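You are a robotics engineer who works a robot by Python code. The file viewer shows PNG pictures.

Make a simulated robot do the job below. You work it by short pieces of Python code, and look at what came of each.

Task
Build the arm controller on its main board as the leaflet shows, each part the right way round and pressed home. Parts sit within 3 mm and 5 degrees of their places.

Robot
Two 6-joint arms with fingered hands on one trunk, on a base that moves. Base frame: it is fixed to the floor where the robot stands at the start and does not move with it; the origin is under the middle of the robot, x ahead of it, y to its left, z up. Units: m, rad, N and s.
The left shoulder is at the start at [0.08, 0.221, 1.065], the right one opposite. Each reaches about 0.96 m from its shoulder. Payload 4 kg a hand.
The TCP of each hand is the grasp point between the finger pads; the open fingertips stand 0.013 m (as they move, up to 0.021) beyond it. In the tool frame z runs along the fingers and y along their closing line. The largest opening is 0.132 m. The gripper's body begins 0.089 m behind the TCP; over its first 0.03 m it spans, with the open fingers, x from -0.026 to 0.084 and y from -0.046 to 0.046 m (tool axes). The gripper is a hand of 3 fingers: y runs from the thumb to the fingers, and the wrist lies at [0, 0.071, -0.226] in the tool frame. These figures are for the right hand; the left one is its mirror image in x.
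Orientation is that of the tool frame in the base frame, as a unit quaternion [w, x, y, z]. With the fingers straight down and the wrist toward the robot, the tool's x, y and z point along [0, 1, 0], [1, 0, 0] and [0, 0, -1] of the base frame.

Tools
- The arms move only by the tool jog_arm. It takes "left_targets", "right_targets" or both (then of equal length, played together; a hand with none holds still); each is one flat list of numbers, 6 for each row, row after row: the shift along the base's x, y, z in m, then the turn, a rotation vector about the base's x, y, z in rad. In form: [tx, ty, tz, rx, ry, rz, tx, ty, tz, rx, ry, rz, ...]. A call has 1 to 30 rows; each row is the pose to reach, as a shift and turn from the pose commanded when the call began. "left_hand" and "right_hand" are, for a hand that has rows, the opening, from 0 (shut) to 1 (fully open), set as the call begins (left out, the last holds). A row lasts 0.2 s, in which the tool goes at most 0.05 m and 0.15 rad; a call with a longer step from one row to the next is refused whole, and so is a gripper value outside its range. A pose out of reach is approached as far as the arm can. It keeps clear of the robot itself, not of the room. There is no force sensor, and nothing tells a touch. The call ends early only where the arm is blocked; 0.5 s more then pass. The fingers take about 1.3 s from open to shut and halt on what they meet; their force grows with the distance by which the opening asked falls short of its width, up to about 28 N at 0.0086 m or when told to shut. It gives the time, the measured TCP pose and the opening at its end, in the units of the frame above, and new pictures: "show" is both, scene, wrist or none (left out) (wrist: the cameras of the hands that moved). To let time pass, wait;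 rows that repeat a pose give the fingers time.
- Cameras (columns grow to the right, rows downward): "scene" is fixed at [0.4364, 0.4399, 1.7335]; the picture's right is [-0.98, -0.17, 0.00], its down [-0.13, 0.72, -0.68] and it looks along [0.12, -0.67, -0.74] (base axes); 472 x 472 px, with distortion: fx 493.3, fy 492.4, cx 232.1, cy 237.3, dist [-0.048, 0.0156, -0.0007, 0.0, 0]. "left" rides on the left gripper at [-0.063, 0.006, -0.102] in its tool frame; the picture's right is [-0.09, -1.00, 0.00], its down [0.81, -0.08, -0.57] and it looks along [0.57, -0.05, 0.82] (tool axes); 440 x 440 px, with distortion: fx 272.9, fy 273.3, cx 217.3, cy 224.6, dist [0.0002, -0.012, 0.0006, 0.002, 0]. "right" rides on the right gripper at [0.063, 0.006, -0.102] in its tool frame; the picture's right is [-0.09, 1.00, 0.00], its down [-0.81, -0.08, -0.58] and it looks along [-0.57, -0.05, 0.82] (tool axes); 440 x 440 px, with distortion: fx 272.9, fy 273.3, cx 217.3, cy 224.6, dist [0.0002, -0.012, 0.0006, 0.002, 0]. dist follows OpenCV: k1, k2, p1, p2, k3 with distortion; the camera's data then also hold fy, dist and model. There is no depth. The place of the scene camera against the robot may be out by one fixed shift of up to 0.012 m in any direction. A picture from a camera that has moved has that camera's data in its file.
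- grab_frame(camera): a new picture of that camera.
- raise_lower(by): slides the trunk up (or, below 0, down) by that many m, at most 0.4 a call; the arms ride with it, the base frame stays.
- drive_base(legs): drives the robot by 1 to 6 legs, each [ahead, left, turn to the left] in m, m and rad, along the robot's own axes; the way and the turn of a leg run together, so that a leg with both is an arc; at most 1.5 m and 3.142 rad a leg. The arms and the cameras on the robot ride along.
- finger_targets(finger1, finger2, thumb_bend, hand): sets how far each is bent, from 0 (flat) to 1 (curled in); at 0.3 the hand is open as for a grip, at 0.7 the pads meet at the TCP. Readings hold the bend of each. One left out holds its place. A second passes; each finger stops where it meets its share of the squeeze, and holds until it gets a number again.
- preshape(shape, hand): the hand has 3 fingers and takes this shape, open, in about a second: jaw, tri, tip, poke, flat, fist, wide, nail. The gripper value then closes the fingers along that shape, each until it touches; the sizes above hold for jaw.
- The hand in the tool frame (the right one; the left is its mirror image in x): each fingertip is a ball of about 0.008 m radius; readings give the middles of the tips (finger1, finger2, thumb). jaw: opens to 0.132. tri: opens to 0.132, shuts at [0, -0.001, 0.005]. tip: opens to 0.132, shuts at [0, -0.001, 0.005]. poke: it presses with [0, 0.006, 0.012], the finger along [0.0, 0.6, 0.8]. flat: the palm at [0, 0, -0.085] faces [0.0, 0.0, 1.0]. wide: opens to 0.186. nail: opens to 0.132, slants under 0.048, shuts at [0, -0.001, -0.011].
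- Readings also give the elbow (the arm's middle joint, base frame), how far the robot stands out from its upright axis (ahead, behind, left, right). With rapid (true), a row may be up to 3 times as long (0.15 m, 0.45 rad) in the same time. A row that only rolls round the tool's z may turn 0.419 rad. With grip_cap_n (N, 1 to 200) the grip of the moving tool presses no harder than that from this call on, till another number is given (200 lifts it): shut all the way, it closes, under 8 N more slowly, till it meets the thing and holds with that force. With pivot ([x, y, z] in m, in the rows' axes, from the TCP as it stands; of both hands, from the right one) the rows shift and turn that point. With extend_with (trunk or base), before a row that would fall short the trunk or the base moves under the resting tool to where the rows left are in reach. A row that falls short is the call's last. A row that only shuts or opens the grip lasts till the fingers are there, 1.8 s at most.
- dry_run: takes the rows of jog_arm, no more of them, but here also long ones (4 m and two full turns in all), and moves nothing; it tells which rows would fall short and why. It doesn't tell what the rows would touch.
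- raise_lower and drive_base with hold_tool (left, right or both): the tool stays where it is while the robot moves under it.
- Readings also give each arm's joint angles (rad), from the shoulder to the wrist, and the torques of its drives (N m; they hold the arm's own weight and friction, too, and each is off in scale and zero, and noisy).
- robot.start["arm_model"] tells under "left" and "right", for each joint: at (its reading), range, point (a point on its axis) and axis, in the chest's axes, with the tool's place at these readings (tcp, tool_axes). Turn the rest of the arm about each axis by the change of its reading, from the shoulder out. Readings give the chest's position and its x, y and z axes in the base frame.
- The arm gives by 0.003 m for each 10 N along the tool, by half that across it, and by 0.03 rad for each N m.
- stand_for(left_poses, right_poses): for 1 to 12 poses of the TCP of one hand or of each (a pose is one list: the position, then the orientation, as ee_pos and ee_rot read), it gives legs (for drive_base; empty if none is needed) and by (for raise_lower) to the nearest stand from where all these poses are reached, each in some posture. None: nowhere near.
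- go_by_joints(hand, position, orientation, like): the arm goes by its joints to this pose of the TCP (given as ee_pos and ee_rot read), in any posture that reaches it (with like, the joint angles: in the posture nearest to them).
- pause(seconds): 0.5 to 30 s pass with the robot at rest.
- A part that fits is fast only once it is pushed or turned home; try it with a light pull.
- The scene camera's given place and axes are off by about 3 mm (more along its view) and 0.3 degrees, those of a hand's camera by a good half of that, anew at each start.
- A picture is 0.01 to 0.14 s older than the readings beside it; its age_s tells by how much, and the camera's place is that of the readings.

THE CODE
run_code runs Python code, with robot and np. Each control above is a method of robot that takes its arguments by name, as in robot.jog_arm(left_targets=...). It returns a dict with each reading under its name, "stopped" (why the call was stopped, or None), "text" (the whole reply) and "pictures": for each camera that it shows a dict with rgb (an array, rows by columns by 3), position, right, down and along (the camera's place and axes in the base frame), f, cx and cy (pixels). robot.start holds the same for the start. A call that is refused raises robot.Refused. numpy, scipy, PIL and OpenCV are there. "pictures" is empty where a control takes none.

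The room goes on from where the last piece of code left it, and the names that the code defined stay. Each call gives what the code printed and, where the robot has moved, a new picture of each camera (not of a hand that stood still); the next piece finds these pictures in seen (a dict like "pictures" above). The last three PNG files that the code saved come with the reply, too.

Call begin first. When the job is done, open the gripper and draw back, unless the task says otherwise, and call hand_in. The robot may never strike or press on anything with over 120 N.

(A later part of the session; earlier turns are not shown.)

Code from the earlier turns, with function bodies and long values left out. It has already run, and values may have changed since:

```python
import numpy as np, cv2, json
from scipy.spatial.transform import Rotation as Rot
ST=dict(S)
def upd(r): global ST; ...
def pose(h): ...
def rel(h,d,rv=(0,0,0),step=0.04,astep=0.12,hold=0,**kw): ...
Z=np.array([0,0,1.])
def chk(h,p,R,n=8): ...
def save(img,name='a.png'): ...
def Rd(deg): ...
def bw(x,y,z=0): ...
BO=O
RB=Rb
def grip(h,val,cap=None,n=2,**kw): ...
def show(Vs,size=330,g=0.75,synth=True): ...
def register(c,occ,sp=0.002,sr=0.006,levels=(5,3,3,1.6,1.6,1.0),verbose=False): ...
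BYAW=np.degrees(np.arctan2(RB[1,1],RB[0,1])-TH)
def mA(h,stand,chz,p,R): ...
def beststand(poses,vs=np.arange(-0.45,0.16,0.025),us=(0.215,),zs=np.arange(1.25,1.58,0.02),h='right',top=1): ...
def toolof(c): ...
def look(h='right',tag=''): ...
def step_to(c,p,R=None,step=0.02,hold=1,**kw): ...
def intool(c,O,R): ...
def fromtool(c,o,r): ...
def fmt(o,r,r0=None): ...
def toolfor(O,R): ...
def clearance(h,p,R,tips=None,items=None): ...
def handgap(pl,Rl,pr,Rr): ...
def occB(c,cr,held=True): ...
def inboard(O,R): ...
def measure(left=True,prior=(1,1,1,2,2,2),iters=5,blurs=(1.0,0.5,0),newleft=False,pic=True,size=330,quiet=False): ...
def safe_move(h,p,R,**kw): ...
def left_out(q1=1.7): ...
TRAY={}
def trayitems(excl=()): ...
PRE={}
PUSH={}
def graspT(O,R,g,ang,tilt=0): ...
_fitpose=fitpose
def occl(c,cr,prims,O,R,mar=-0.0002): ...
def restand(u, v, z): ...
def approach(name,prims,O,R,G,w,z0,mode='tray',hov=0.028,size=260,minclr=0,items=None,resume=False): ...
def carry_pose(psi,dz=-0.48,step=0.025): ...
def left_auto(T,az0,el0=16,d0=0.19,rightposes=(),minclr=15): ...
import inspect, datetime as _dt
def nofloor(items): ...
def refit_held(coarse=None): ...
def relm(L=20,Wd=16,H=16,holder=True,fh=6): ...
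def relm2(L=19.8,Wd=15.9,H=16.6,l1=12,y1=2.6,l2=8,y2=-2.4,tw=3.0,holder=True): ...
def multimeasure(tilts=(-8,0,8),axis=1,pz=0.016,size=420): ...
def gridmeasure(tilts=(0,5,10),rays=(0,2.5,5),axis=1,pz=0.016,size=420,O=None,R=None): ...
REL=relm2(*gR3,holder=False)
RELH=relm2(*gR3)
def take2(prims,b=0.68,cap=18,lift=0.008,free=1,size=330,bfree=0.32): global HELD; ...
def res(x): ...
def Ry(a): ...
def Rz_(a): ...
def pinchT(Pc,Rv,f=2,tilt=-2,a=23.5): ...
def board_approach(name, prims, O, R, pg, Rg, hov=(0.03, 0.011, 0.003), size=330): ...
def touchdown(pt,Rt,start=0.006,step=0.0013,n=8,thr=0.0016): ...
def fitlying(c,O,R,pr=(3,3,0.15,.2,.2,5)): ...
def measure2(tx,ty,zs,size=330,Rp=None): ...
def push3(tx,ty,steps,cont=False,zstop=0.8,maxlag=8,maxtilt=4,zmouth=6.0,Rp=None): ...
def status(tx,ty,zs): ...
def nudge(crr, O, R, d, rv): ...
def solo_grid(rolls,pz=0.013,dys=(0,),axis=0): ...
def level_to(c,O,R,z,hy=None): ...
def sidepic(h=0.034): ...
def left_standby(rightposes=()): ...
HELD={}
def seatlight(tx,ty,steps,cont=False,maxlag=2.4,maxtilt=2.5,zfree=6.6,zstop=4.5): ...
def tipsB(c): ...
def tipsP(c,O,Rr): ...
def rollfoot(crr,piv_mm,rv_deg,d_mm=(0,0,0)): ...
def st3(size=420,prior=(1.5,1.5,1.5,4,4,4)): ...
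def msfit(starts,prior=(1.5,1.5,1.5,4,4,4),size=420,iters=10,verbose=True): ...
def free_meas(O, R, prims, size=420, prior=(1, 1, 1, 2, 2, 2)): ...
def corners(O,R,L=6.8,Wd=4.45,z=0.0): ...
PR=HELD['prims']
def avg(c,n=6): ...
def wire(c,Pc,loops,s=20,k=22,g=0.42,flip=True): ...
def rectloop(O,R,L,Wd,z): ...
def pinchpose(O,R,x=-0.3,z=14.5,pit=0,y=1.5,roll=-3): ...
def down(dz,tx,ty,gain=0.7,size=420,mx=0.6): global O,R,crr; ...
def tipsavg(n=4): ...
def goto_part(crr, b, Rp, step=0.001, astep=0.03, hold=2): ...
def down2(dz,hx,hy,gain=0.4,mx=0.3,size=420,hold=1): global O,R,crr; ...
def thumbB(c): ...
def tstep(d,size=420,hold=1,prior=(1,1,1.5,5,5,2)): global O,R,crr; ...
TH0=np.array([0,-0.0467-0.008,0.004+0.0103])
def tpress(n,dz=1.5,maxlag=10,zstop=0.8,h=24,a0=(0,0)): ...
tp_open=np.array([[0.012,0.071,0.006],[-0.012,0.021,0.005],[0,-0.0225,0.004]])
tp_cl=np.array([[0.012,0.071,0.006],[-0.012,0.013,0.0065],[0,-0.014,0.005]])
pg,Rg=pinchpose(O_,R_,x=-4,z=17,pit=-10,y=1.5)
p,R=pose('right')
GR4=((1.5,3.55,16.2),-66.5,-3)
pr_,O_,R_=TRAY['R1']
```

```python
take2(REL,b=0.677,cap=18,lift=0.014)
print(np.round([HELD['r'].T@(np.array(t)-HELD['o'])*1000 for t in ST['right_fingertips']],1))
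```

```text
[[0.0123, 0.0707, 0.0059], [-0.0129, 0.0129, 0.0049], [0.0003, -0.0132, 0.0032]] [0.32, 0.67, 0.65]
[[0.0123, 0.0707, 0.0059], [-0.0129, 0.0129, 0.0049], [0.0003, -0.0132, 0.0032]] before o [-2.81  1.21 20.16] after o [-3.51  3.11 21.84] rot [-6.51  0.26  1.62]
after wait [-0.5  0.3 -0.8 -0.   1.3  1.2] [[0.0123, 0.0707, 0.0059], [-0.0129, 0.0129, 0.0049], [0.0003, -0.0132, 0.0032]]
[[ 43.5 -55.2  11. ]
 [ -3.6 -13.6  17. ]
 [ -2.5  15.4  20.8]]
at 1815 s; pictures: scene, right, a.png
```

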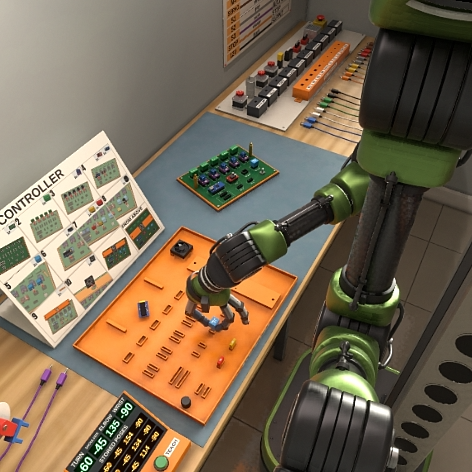

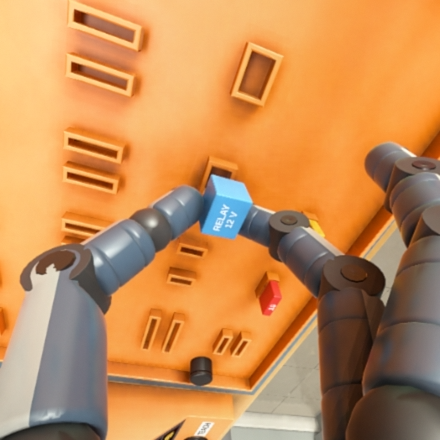

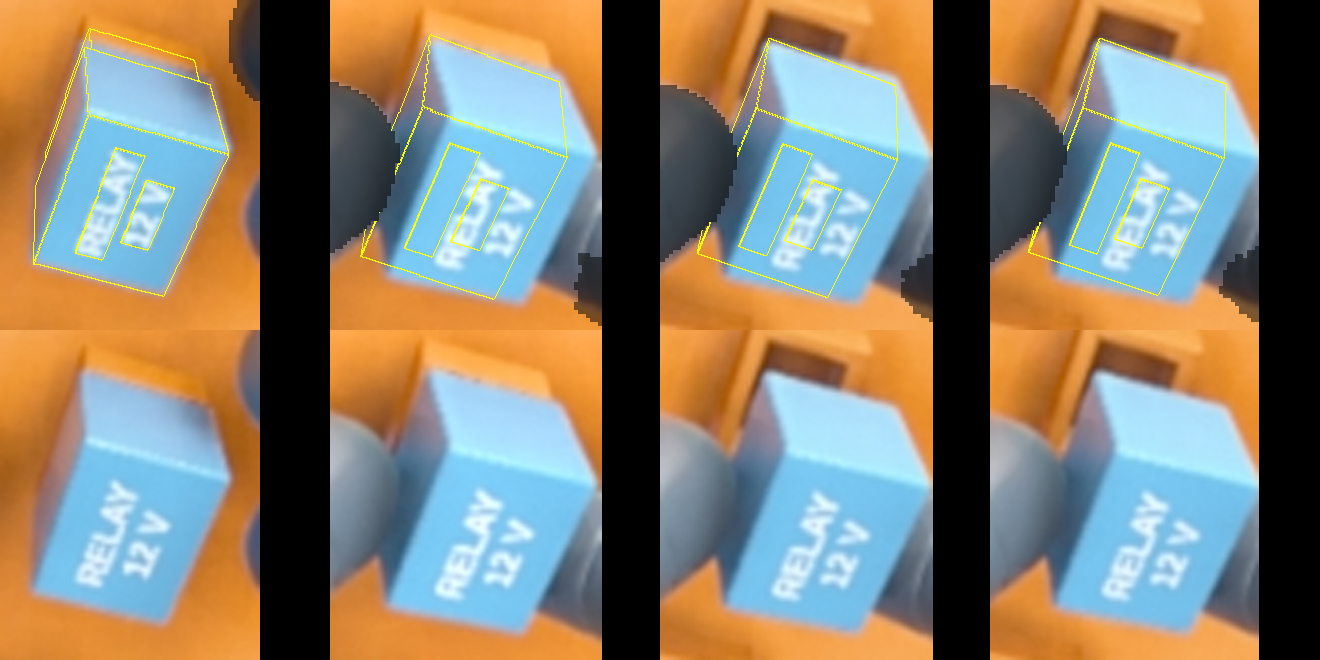

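```python
def solo_ms(o0,r0,dys=(-1.5,-3),rolls=(0,5),dzs=(0,),size=330,pits=(0,)):
    c=look('right'); prims=HELD['prims']; res=[]
    for dy in dys:
      for ro in rolls:
        for dz in dzs:
          for pi_ in pits:
            O,R=fromtool(c,o0,r0); piv=O+R@np.array([0,0,0.016]); dR=R@Rot.from_rotvec(np.radians([ro,pi_,0])).as_matrix()@R.T
            O=piv+dR@(O-piv)+R@np.array([0,dy,dz])*1e-3; R=dR@R
            for rep in range(2):
                O,R,x,sd,Vs=_fitpose([c],prims,O,R,(1.5,1.5,1.5,4,4,4),[occl(c,c,prims,O,R)],6,(2,1.5,1,0.6) if rep==0 else (0.8,0.5,0),4)
            e=np.minimum(np.abs(Vs[0].img-Vs[0].m0).mean(2),30)[Vs[0].use].mean(); res.append((e,O,R,Vs))
    res.sort(key=lambda t:t[0]); print([round(t[0],2) for t in res]); e,O,R,Vs=res[0]
    HELD['o'],HELD['r']=intool(c,O,R); save(show(Vs,size)); print(fmt(HELD['o'],HELD['r'],r0),'tipsP',tipsP(c,O,R)[1:].tolist())
solo_ms(PRE['o'],PRE['r'])
```

```text
[np.float32(7.29), np.float32(7.33), np.float32(7.35), np.float32(7.41)]
o [-0.92  2.03 17.45] rot [4.32 4.17 0.44] tipsP [[-6.17, -12.91, 14.65], [-5.15, 16.25, 12.08]]
at 1815 s; pictures: a.png
```

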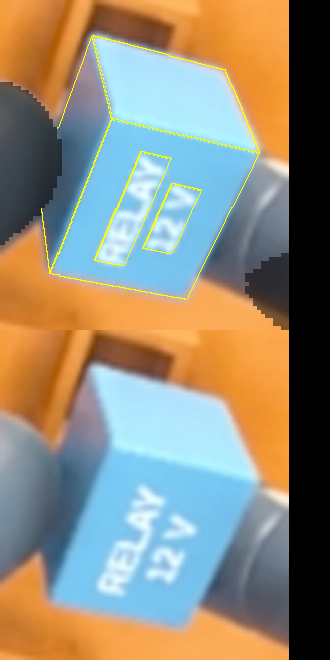

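```python
HELD['name']='R1'
p,R=pose('right'); safe_move('right',np.r_[p[:2],0.88],R,step=0.02)
carry_pose(165,dz=-0.50)
restand(0.212,-0.545,1.42)
print(pose('right')[0], np.round(refit_held()[0],1))
pI,RI=toolfor(bw(0.040,-0.028,0.006),RB@Ry(9))
RP=Rd(BYAW+180+27)@Rot.from_rotvec([np.radians(3),0,0]).as_matrix(); pP=bw(0.040,-0.028,0.024)-RP@TH0
print(chk('right',pI,RI)[0],chk('right',pP,RP)[0])
ph,Rh=toolfor(bw(0.040,-0.028,0.02),RB@Ry(9))
safe_move('right',np.r_[ph[:2],0.90],Rh,step=0.025,astep=0.08)
left_auto(bw(0.040,-0.028,0.012),52,20,0.21,rightposes=[(pI,RI),(pP,RP),(pP+Z*0.03,RP),(ph,Rh)])
```

```text
base (array([ 0.2194, -0.5436]), -0.315)
[ 0.4393 -0.852   0.92  ] [ 0.2 -0.1  0.4  0.5 -0.5  0.2]
0.39 0.4
left view 52 20 0.21
left clr (21.5, 'nano:usb', 13) [np.float64(60.4), np.float64(28.2), np.float64(37.9), np.float64(60.3), np.float64(80.1)]
at 1835 s; pictures: scene, right, left
```

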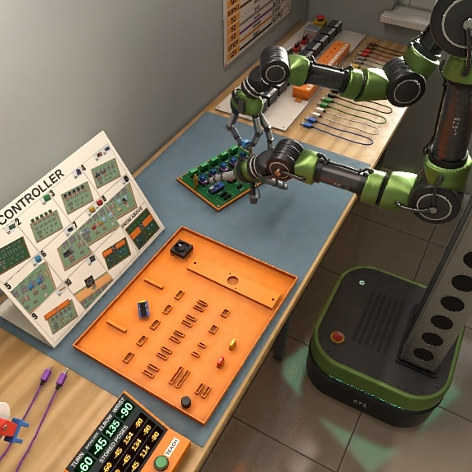

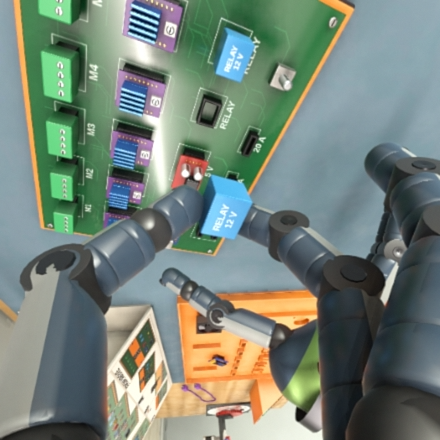

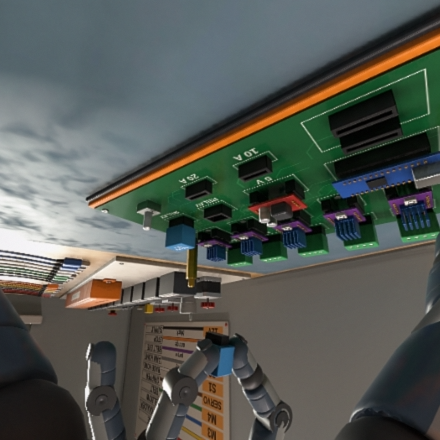

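```python
safe_move('right',ph+Z*0.02,Rh,step=0.02,hold=1)
cr=look('right'); crr,n1=register(cr,occB(cr,cr),levels=(12,8,5,3,3,1.6,1.6)); print(n1,np.round((toolof(crr)[0]-toolof(cr)[0])*1000,1))
step_to(crr,ph,Rh,step=0.01,hold=2)
crr,O,R=measure(True,prior=(2,2,2,4,4,4),iters=10,blurs=(2,1.5,1,0.5,0),size=420,newleft=True)
b,a=inboard(O,R)
crr,O,R=msfit([(b,a),(b+[0,0,-1.5],a+[-3,0,0]),(b+[0,0,1.5],a)])
print(tipsP(crr,O,R).tolist())
```

```text
0.8894322514533997 [0.5 0.7 0.3]
part [ 40.06 -26.58  19.44] [ 0.38 10.   -0.66] tcp [ 42.34 -22.67  35.01] slip [ 0.1 -0.7  0.8  0.4 -0.6 -0.4] ncc [0.88 0.86] w 0.0705
[5.8  4.95] [ 40.04 -26.62  19.42] [ 0.27 10.05 -0.76]
[5.79 4.96] [ 39.99 -26.61  19.42] [ 0.34 10.17 -0.65]
[5.85 5.  ] [ 40.1  -26.6   19.44] [ 0.28  9.95 -0.75]
[[40.59, -54.99, 19.03], [-6.68, -13.64, 13.26], [-5.76, 15.53, 10.73]]
at 1837 s; pictures: scene, right, a.png
```

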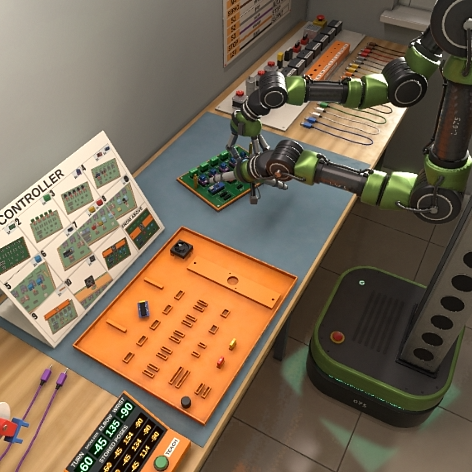

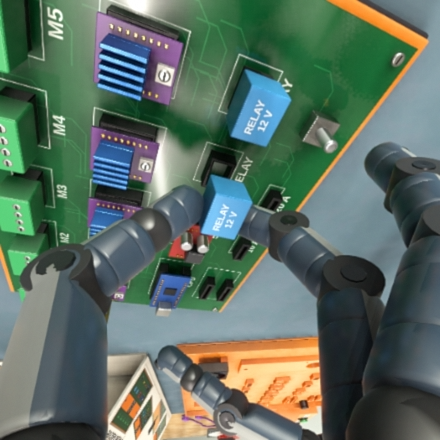

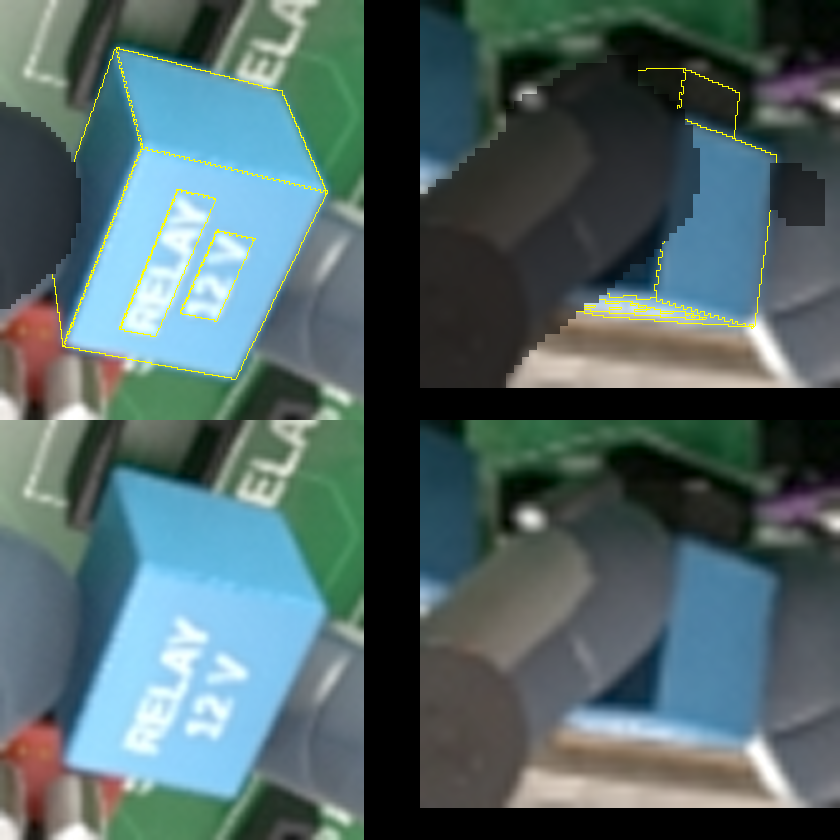

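```python
pI,RI=toolfor(bw(0.040,-0.028,0.0057),RB@Ry(9))
print(clearance('right',pI,RI),clearance('right',pI-Z*0.003,RI),clearance('right',pI,RI,tips=tp_open),handgap(*pose('left'),pI,RI))
goto_part(crr,(39.6,-28,12),Ry(9),step=0.002)
r=upd(robot.finger_targets(hand='right',finger2=0.688,thumb_bend=0.688)); r=upd(robot.pause(seconds=0.6))
crr,O,R=st3()
b,a=inboard(O,R)
crr,O,R=msfit([(b,a),(b+[0,0,-1.5],a+[3,0,0])])
```

```text
(4.2, 'D4:fin1', 11) (2.1, 'D4:fin1', 11) (-0.9, 'D4:pcb', 14) 59.8
part [ 40.51 -29.98  10.71] [-5.51  8.55 -0.72] tcp [ 41.94 -24.03  28.04] slip [-1.7  0.8 -1.7  3.1  4.3 -0.5] ncc [0.86 0.87] w 0.0689
 corners [[47.3, -25.7, 9.3], [47.2, -34.5, 10.1], [33.8, -25.4, 11.3], [33.8, -34.3, 12.1]]
 tipsB [[36.51, -41.64, 24.95], [35.54, -12.7, 22.18]]  tipsP [[-5.84, -13.0, 12.31], [-6.95, 16.06, 12.19]] 6.02
[6.14 3.32] [ 40.26 -30.53  10.53] [-6.58  8.72 -0.65]
[6.15 3.62] [ 40.2  -30.41  10.48] [-6.25  8.86 -0.79]
at 1840 s; pictures: scene, right, a.png
```

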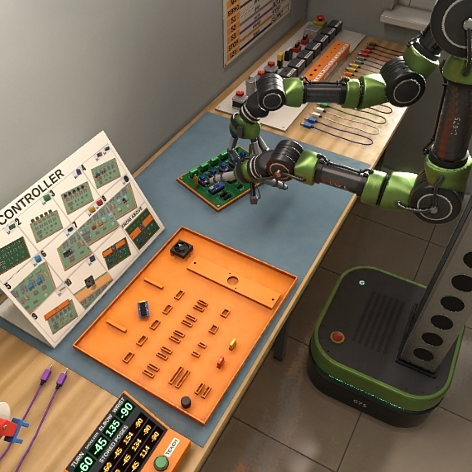

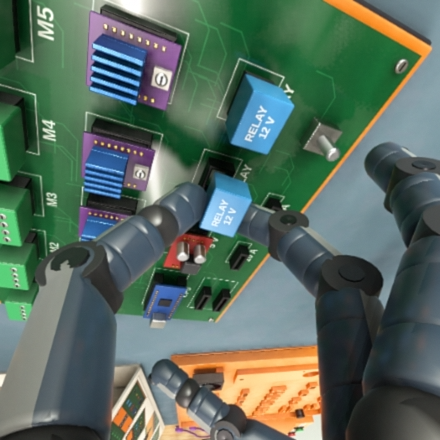

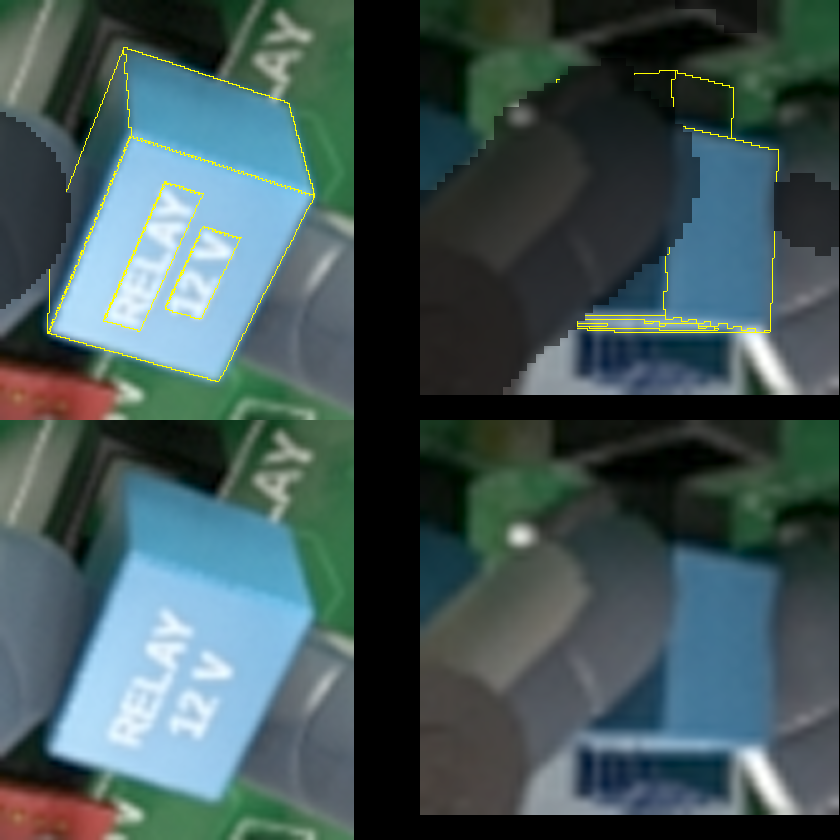

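```python
goto_part(crr,(39.6,-28,9.8),Ry(9),step=0.002,hold=3)
crr,O,R=st3()
PUSH['cmd']=(RB.T@(toolof(crr)[0]-BO))[2]*1000
for k in range(3):
    b,a=inboard(O,R)
    if abs(b[1]+28)<0.3 and 39.0<b[0]<39.9: break
    b,a=down(0.0,39.5,-28.0,gain=0.6,mx=0.8)
pI,RI=toolfor(bw(0.040,-0.028,0.0057),RB@Ry(9))
print(clearance('right',pI,RI),clearance('right',pI-Z*0.003,RI),clearance('right',pI,RI,tips=tp_open),handgap(*pose('left'),pI,RI))
```

```text
part [ 38.15 -28.51   9.47] [-0.34  9.94  0.37] tcp [ 40.31 -23.88  27.67] slip [ 0.   0.4 -0.1  0.8 -0.1  0.5] ncc [0.87 0.87] w 0.0689
 corners [[44.8, -24.0, 8.3], [44.9, -32.9, 8.3], [31.4, -24.1, 10.6], [31.5, -33.0, 10.7]]
 tipsB [[34.84, -41.02, 22.6], [33.85, -11.95, 23.23]]  tipsP [[-5.6, -12.56, 12.28], [-6.51, 16.51, 12.91]] 6.12
part [ 39.42 -28.23   9.75] [-0.2 10.1  0.2] tcp [ 41.6 -23.7  27.9] lag 0.2 tipsP [[-5.6, -12.6, 12.3], [-6.6, 16.4, 12.8]] [11.45, -0.16, 6.25]
(4.4, 'fix:kb', 0) (1.6, 'fix:pcb', 4) (0.6, 'D4:pcb', 14) 59.6
at 1842 s; pictures: scene, right, a.png
```

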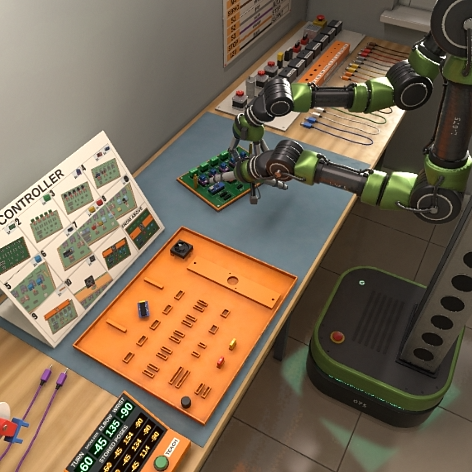

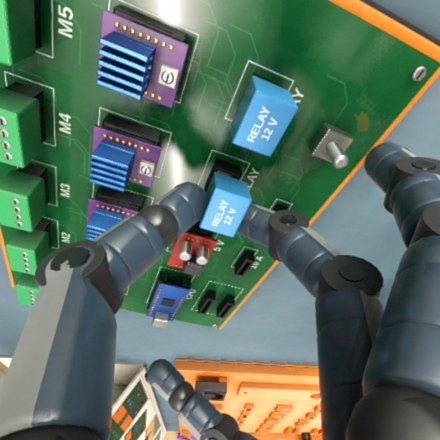

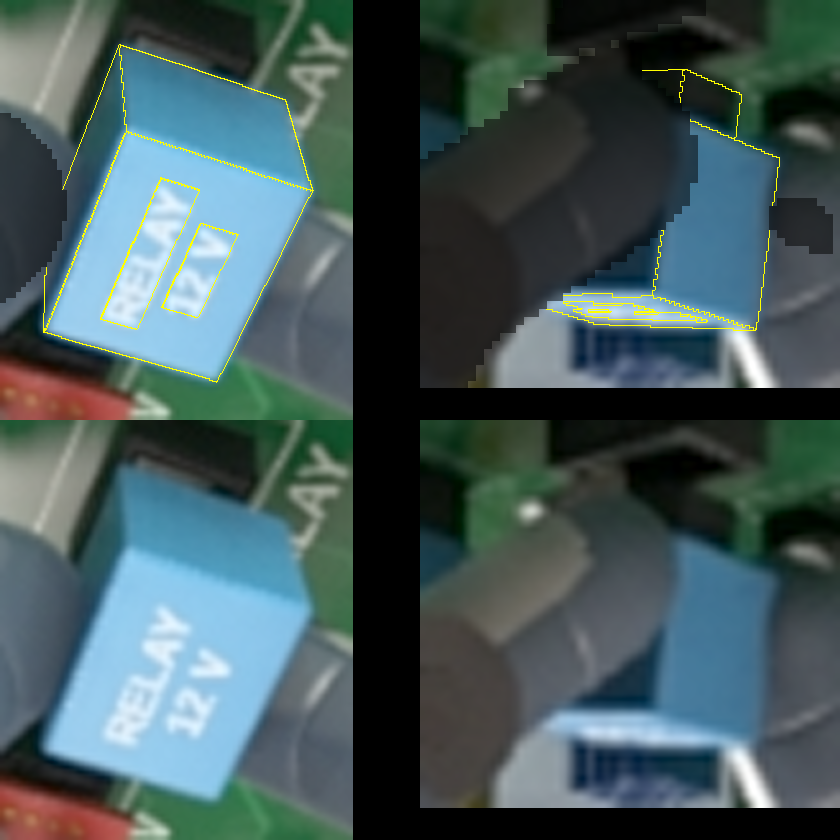

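```python
for dz in (1.1,1.1,1.1):
    b,a=down(dz,39.6,-28.0,gain=0.4,mx=0.25)
    if abs(a[1]-10)>2.5 or abs(a[0])>2.5: break
```

```text
part [ 39.48 -28.25   8.77] [-0.1 10.1  0.2] tcp [ 41.6 -23.7  26.9] lag 0.3 tipsP [[-5.6, -12.6, 12.3], [-6.6, 16.4, 12.8]] [11.7, -0.07, 6.14]
part [ 39.4  -28.04   8.27] [-0.1  9.8  1. ] tcp [ 41.5 -23.5  26.3] lag 0.8 tipsP [[-5.7, -12.6, 12.2], [-6.3, 16.5, 12.7]] [10.69, -0.43, 5.52]
part [ 39.34 -27.97   7.74] [0.1 9.7 1. ] tcp [ 41.5 -23.5  25.7] lag 1.3 tipsP [[-5.6, -12.6, 12.2], [-6.2, 16.5, 12.6]] [10.36, -0.44, 5.21]
at 1845 s; pictures: scene, a.png
```

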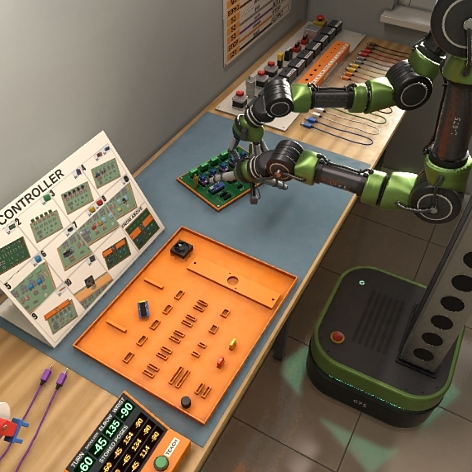

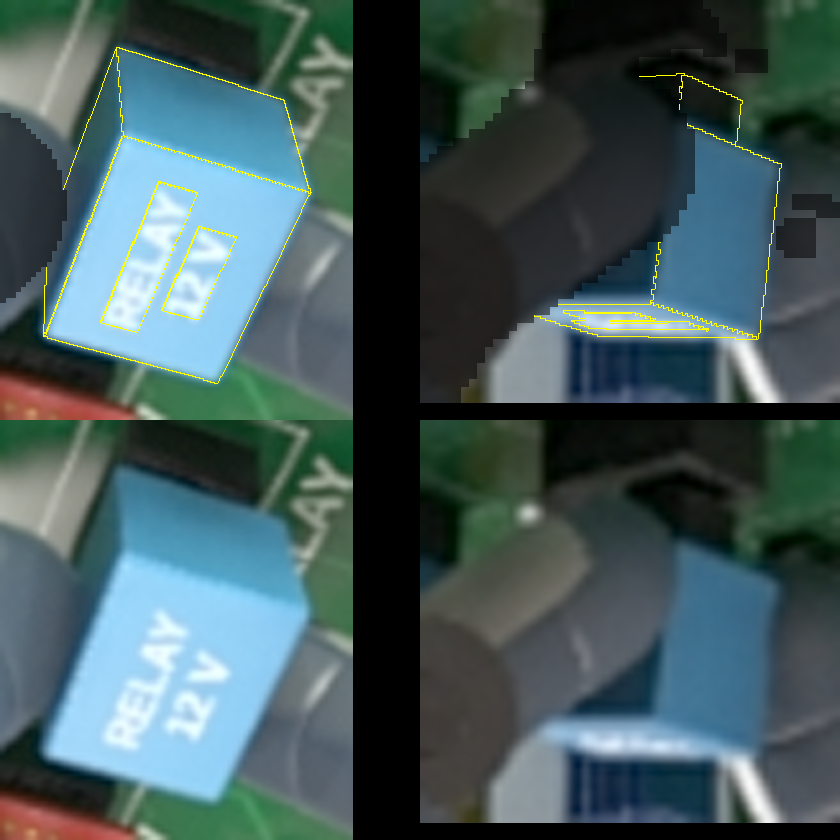

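```python
for dz in (1.0,1.0,1.0,1.0,1.0):
    b,a=down2(dz,41.8,-23.5)
    if not(2.5<a[1]<14) or abs(a[0])>4.5 or b[2]<5.75 or PUSH['lag']>3.4: break
```

```text
part [ 39.83 -27.88   7.07] [1.2 7.  1. ] tcp [ 41.3 -23.7  24.4] lag 1.0 dz 17.3 tipsP [[-6.4, -13.5, 12.8], [-6.1, 15.5, 12.8]] [12.06, 5.56]
part [ 39.64 -27.11   7.42] [0.7 8.4 0.3] tcp [ 41.4 -23.4  23.9] lag 1.5 dz 16.4 tipsP [[-5.2, -13.4, 12.4], [-6.2, 14.9, 11.9]] [11.24, 5.69]
part [ 40.21 -27.52   6.05] [-0.4  6.3  0. ] tcp [ 41.9 -23.2  23.2] lag 1.8 dz 17.2 tipsP [[-5.0, -12.7, 12.5], [-6.0, 16.2, 12.2]] [11.38, 5.84]
part [ 40.19 -27.38   6.25] [2.1 9.1 0.8] tcp [ 42.  -23.5  21.9] lag 1.5 dz 15.7 tipsP [[-5.9, -12.3, 12.7], [-5.0, 16.4, 11.6]] [11.03, 5.76]
part [ 40.31 -27.68   6.23] [1.3 7.5 0.9] tcp [ 41.8 -23.7  21.3] lag 1.9 dz 15.1 tipsP [[-5.8, -12.3, 12.1], [-4.9, 16.4, 11.3]] [10.83, 6.07]
at 1849 s; pictures: scene, right, a.png
```

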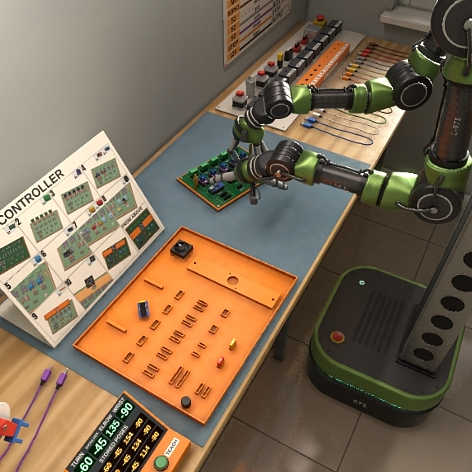

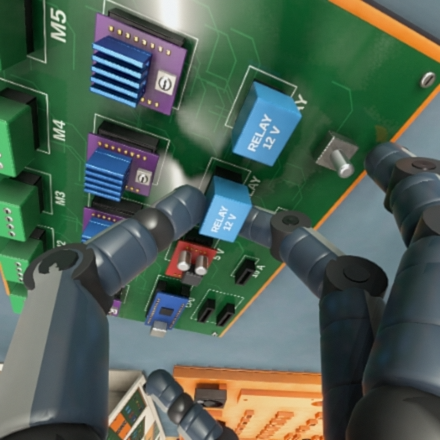

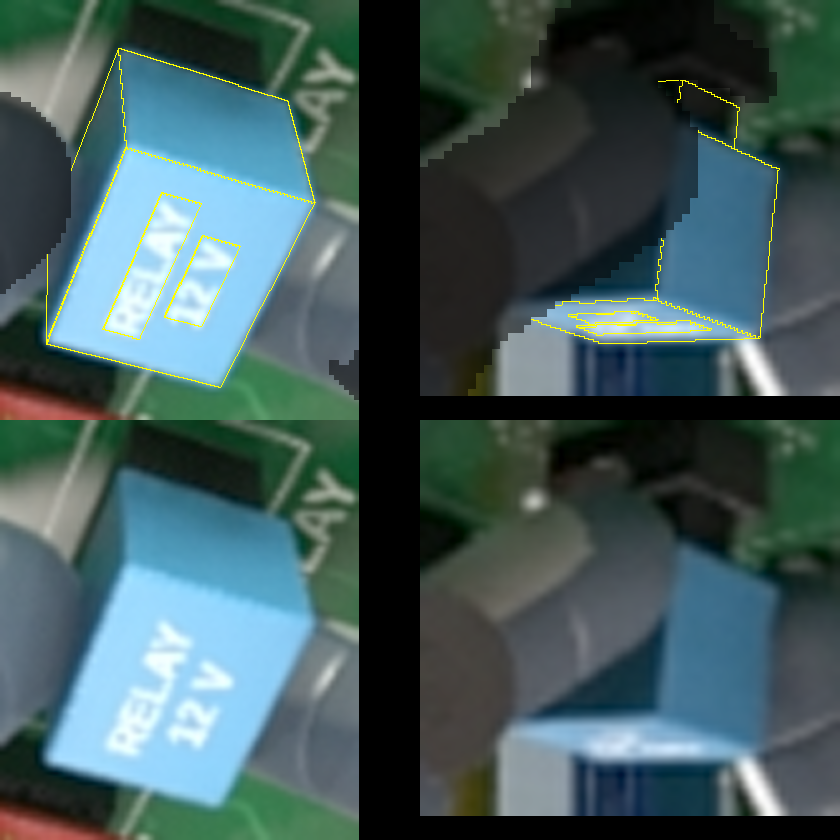

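```python
p,Rr=toolof(crr); print(clearance('right',p,Rr),clearance('right',p-Z*0.0015,Rr),tipsB(crr).tolist())
for dz in (1.0,1.0,1.0):
    b,a=down2(dz,41.6,-23.7)
    p,Rr=toolof(crr); cl=clearance('right',p,Rr)
    if not(2.0<a[1]<14) or abs(a[0])>4.5 or b[2]<5.75 or PUSH['lag']>3.6 or cl[0]<0.3: print(cl); break
```

```text
(1.3, 'fix:pcb', 4) (-0.2, 'fix:pcb', 4) [[83.23, -81.72, 11.41], [36.32, -40.35, 18.65], [36.73, -11.67, 18.5]]
part [ 40.21 -27.83   6.16] [1.  6.8 0.7] tcp [ 41.7 -23.7  20.9] lag 2.6 dz 14.8 tipsP [[-5.5, -12.3, 11.8], [-4.8, 16.4, 11.2]] [10.45, 4.83]
part [ 40.36 -27.88   6.01] [0.4 6.9 0.3] tcp [ 41.9 -23.5  20.6] lag 3.3 dz 14.6 tipsP [[-5.5, -12.2, 11.5], [-4.8, 16.5, 11.2]] [9.88, 4.32]
part [ 40.36 -27.94   5.77] [0.5 4.4 0.1] tcp [ 41.4 -23.6  20. ] lag 3.7 dz 14.3 tipsP [[-5.3, -12.2, 11.4], [-4.8, 16.4, 11.0]] [9.53, 4.38]
(-0.0, 'fix:pcb', 4)
at 1851 s; pictures: scene, a.png
```

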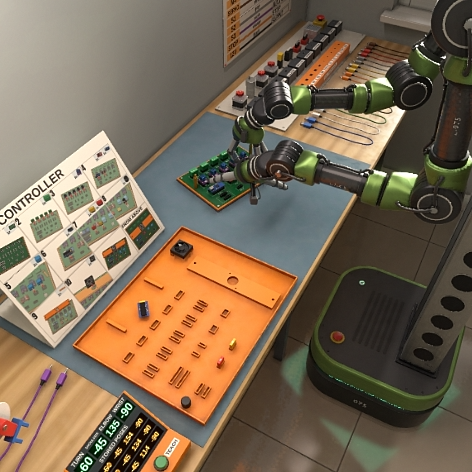

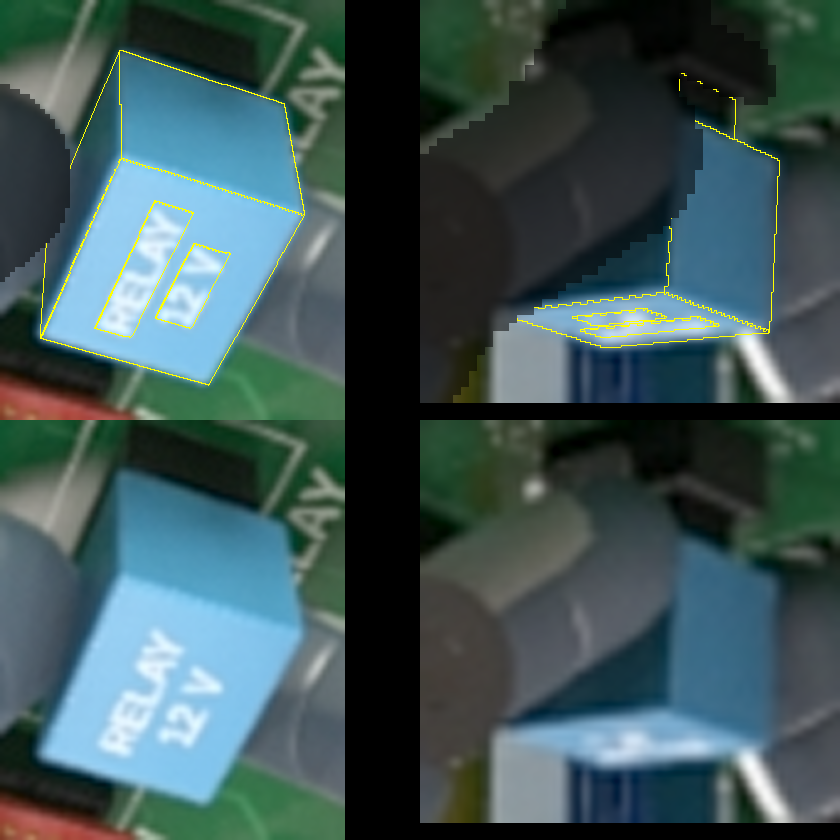

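```python
r=upd(robot.finger_targets(hand='right',finger1=0.12)); print(r['right_fingertips'])
for dz in (0.0,1.0,1.0):
    b,a=down2(dz,41.7,-23.7)
    p,Rr=toolof(crr); cl=clearance('right',p,Rr); print(cl)
    if not(1.5<a[1]<14) or abs(a[0])>4.5 or b[2]<5.4 or PUSH['lag']>4.6 or cl[0]<0.3: break
```

```text
[[0.0119, 0.092, -0.004], [-0.012, 0.0138, 0.0061], [0.0008, -0.0127, 0.0032]]
part [ 42.81 -26.41   3.43] [ 0.5  1.  -2.4] tcp [ 41.8 -22.3  17.4] lag 1.0 dz 13.9 tipsP [[-6.0, -14.0, 9.1], [-6.6, 13.7, 10.5]] [10.07, 5.72]
(-0.4, 'fix:sR1', 5)
at 1853 s; pictures: scene, right, a.png
```

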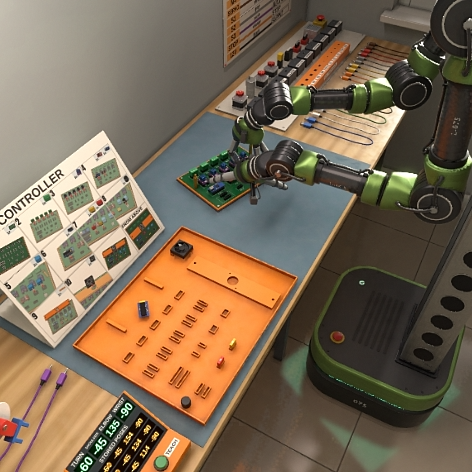

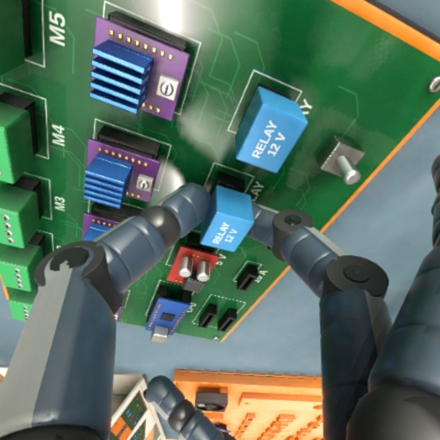

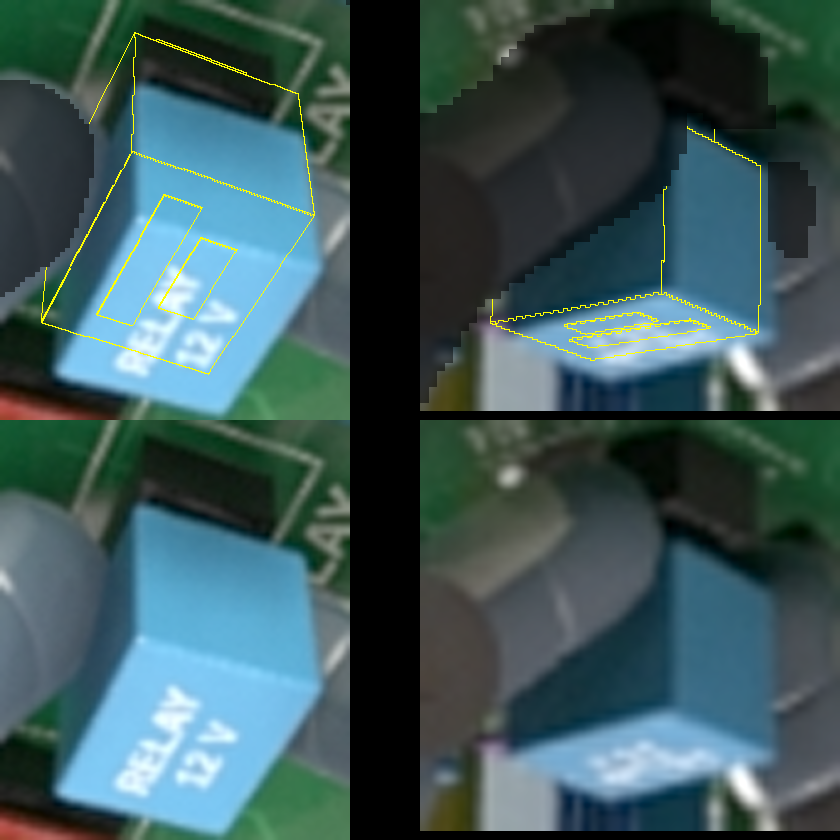

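```python
crr,O,R=msfit([((40,-28,5.6),(0,0,0)),((40,-28,5.6),(-3,-3,0)),((40,-28,4.5),(0,2,0))])
print(tipsP(crr,O,R).tolist(),tipsB(crr).tolist())
```

```text
[6.24 4.67] [ 40.61 -27.87   5.67] [ 2.83 -2.36  0.01]
[6.18 4.73] [ 40.45 -27.74   5.64] [ 3.06 -1.94  0.1 ]
[6.08 4.53] [ 40.65 -27.91   5.67] [ 2.68 -2.59  0.23]
[[53.13, -71.17, 11.83], [-3.98, -11.94, 7.6], [-3.29, 15.75, 7.87]] [[93.55, -99.41, 16.55], [36.39, -40.21, 12.51], [36.93, -12.55, 14.11]]
at 1853 s; pictures: a.png
```

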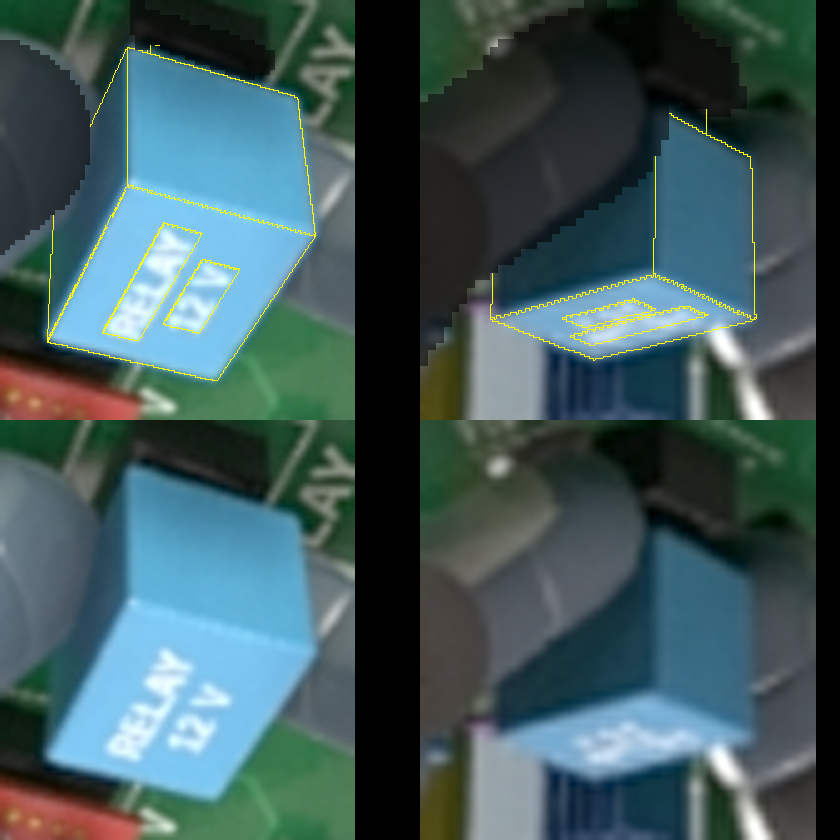

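```python
r=upd(robot.finger_targets(hand='right',finger2=0.655,thumb_bend=0.655)); r=upd(robot.pause(seconds=0.6))
crr,O,R=free_meas(O,R,PR,prior=(1.5,1.5,1.5,5,5,3))
crr,O,R=msfit([((40,-28,5.7),(0,0,0)),((40,-28,6.0),(0,14,0)),((40,-28,6.0),(0,-12,0))])
print(tipsP(crr,O,R).tolist(),tipsB(crr).tolist())
```

```text
part [ 40.6  -28.     5.73] [1.65 0.22 0.86] tcp [ 42.13 -22.96  17.28] slip [-0.   0.1  0.1  2.9 -0.9  0.7] ncc [0.87 0.89] w 0.0958
 corners [[47.3, -23.4, 5.8], [47.5, -32.3, 5.6], [33.7, -23.7, 5.9], [33.9, -32.5, 5.6]]
 tipsB [[38.22, -43.24, 12.5], [34.3, -6.98, 14.74]]  tipsP [[-2.64, -15.01, 7.2], [-6.02, 21.36, 8.38]] 5.87
[5.69 5.16] [ 40.5  -27.96   5.72] [1.72 0.65 0.81]
[8.98 8.16] [ 40.03 -26.87   5.76] [4.22 4.63 1.6 ]
[ 9.08 10.52] [ 41.56 -29.17   5.26] [ -0.75 -10.28   1.73]
[[52.33, -72.4, 13.56], [-2.58, -15.04, 7.21], [-6.0, 21.33, 8.31]] [[93.98, -99.98, 16.51], [38.22, -43.24, 12.5], [34.3, -6.98, 14.74]]
at 1854 s; pictures: scene, right, a.png
```

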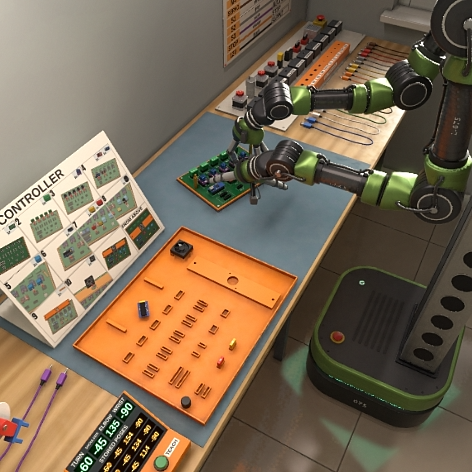

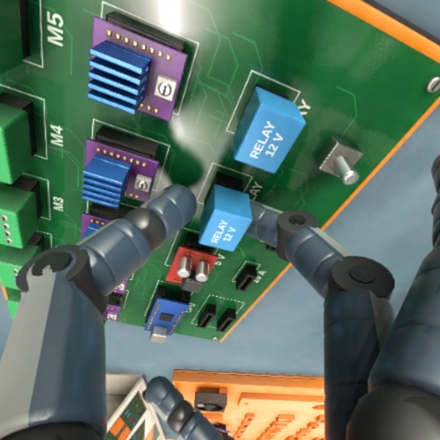

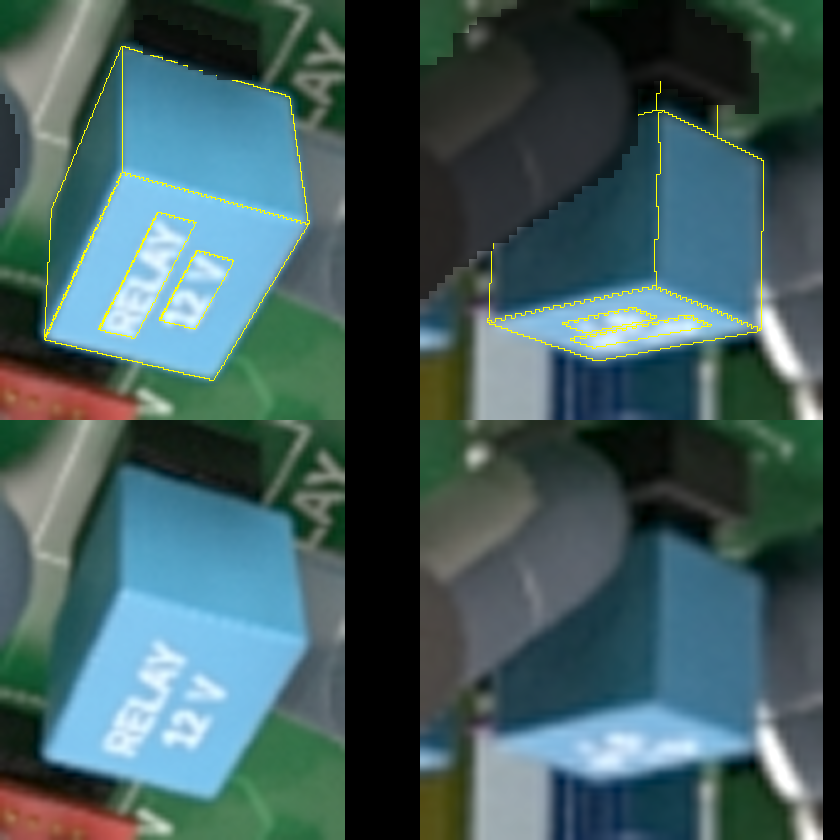

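```python
rel('right',RB@np.array([0.3,-1.8,0.5])*1e-3,step=0.002,hold=1)
rel('right',[0,0,0.036],step=0.006,hold=1)
def press_setup(top,dpsi=27,tilt=3,hov=5):
    global crr,O,R
    grip('right',0.075/0.132,cap=200,n=4)
    Rt=Rd(BYAW+180+dpsi)@Rot.from_rotvec([np.radians(tilt),0,0]).as_matrix(); pt=top-Rt@TH0
    print('press pose',chk('right',pt,Rt)[0],handgap(*pose('left'),pt-Z*0.008,Rt),clearance('right',pt-Z*0.008,Rt))
    assert handgap(*pose('left'),pt-Z*0.008,Rt)>10
    safe_move('right',np.r_[pt[:2],max(pose('right')[0][2],pt[2]+0.015)],Rt); safe_move('right',pt+Z*(hov+3)*1e-3,Rt,step=0.005,hold=1)
    cr=look('right'); crr,n1=register(cr,occB(cr,cr),levels=(5,3,3,1.6,1.6)); step_to(crr,pt+Z*hov*1e-3,Rt,step=0.003,hold=2)
    crr,O,R=free_meas(O,R,HELD['prims']); tb=thumbB(crr); PUSH['cmd']=tb[2]; print('nail',np.round(tb,1)); return tb
tb=press_setup(O+R@np.array([0,0,0.0241]))
```

```text
press pose 0.43 13.1 (13.8, 'fix:sR1', 14)
part [ 40.56 -27.89   5.73] [1.93 1.14 0.26] tcp [ 65.36 -77.59  46.33] slip [-0.  -0.1  0.   0.3 -0.5 -0.5] ncc [0.81 0.86] w 0.0746
 corners [[47.3, -23.4, 5.7], [47.4, -32.3, 5.4], [33.7, -23.5, 6.0], [33.8, -32.4, 5.7]]
 tipsB [[75.37, -122.43, 39.02], [44.41, -37.12, 44.5]]  tipsP [[33.69, -93.52, 37.14], [3.04, -7.94, 39.13]] 6.17
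nail [ 40.2 -28.3  35. ]
at 1861 s; pictures: scene, right, a.png
```

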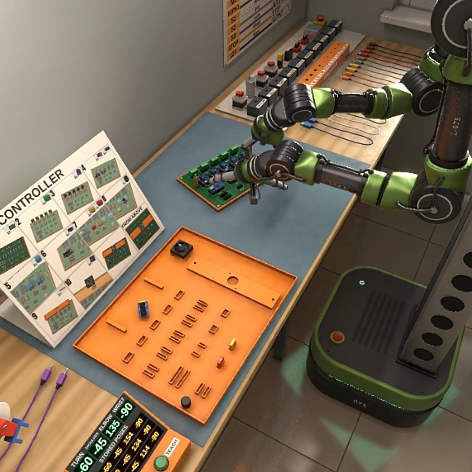

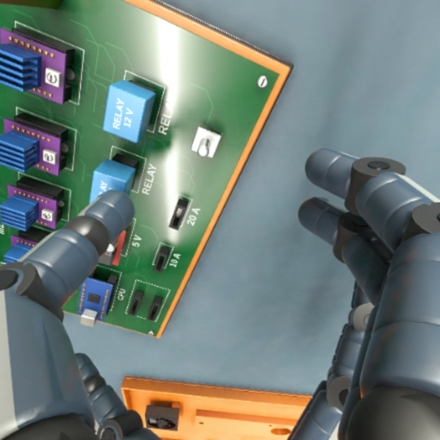

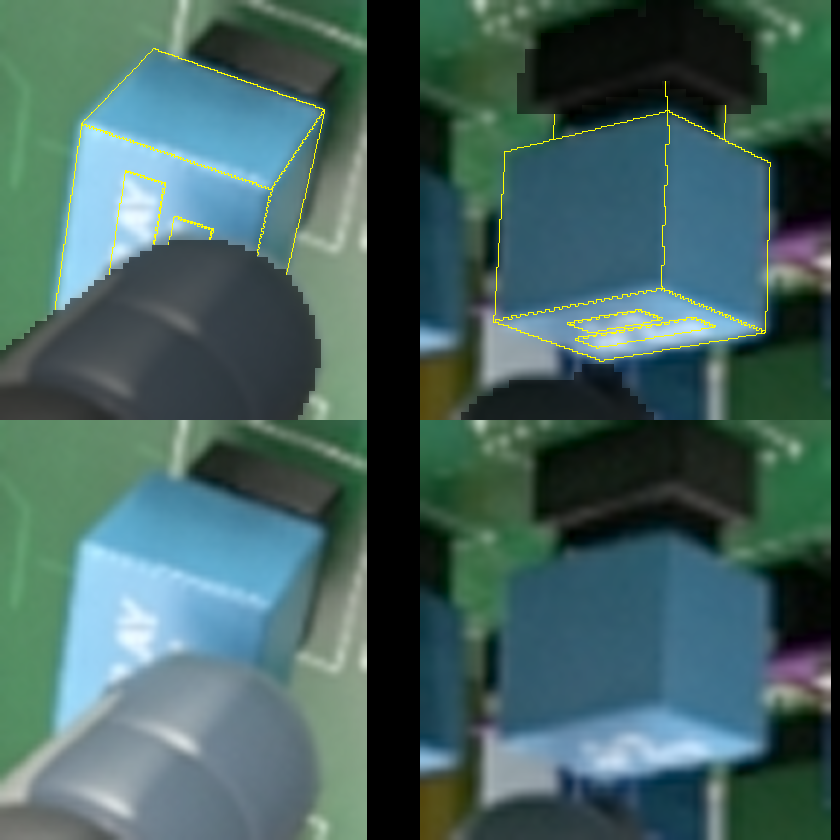

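```python
TP=dict(h=24.1,xy=(40,-28))
def tstep(d,size=420,hold=1,prior=(1,1,1.5,5,5,2)):
    global crr,O,R
    r=rel('right',RB@np.array(d)*1e-3,step=0.002,hold=hold); PUSH['cmd']+=d[2]
    cr=look('right'); crr,n1=register(cr,occB(cr,cr),levels=(5,3,3,1.6,1.6)); tb=thumbB(crr); b,a=inboard(O,R)
    if tb[2]-TP['h']<b[2]-1.3:
        O=bw(TP['xy'][0]/1e3,TP['xy'][1]/1e3,max(tb[2]-TP['h']+0.3,0.3)/1e3); R=RB@Rot.from_rotvec(np.radians(a*np.array([0.3,0.3,1]))).as_matrix()
    HELD['o'],HELD['r']=intool(crr,O,R)
    crr,O,R=measure(True,prior=prior,iters=10,blurs=(2,1.5,1,0.5,0),size=size,quiet=True)
    b,a=inboard(O,R); tb=thumbB(crr); PUSH['lag']=tb[2]-PUSH['cmd']
    print('part',np.round(b,2),np.round(a,1),'nail',np.round(tb,1),'in part',np.round(R.T@(BO+RB@tb/1000-O)*1000,1),'lag %.1f'%PUSH['lag'],ST['right_joint torques'][1:4:2],r['stopped'] or '')
    return b,a,tb
b,a,tb=tstep([0.5,-0.5,-5.8])
b,a=tpress(8,dz=1.6,maxlag=10.5,zstop=-1,a0=(1.0,0.6))
```

```text
part [ 40.57 -27.91   5.73] [1.8 1.2 0.3] nail [ 41.4 -28.9  30.3] in part [ 0.3 -0.2 24.6] lag 1.0 [8.88, 5.65] 
part [ 40.39 -27.84   5.7 ] [2.1 0.9 0.6] nail [ 41.  -28.8  29.4] in part [ 0.2 -0.1 23.8] lag 1.8 [8.99, 4.77] 
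part [ 40.47 -27.84   5.69] [2.4 0.5 0.2] nail [ 40.6 -28.5  29.3] in part [-0.1  0.3 23.6] lag 3.3 [7.42, 4.52] 
part [ 40.29 -27.99   4.78] [-4.5 -2.8  1.1] nail [ 40.1 -27.5  28.8] in part [ 1.  -1.4 23.9] lag 4.4 [6.66, 3.28] 
part [ 41.27 -29.21   4.76] [-9.2 -7.1 -8.2] nail [ 40.6 -28.7  28. ] in part [ 2.4 -3.1 22.9] lag 5.2 [6.42, 3.2]
at 1865 s; pictures: scene, right, a.png
```

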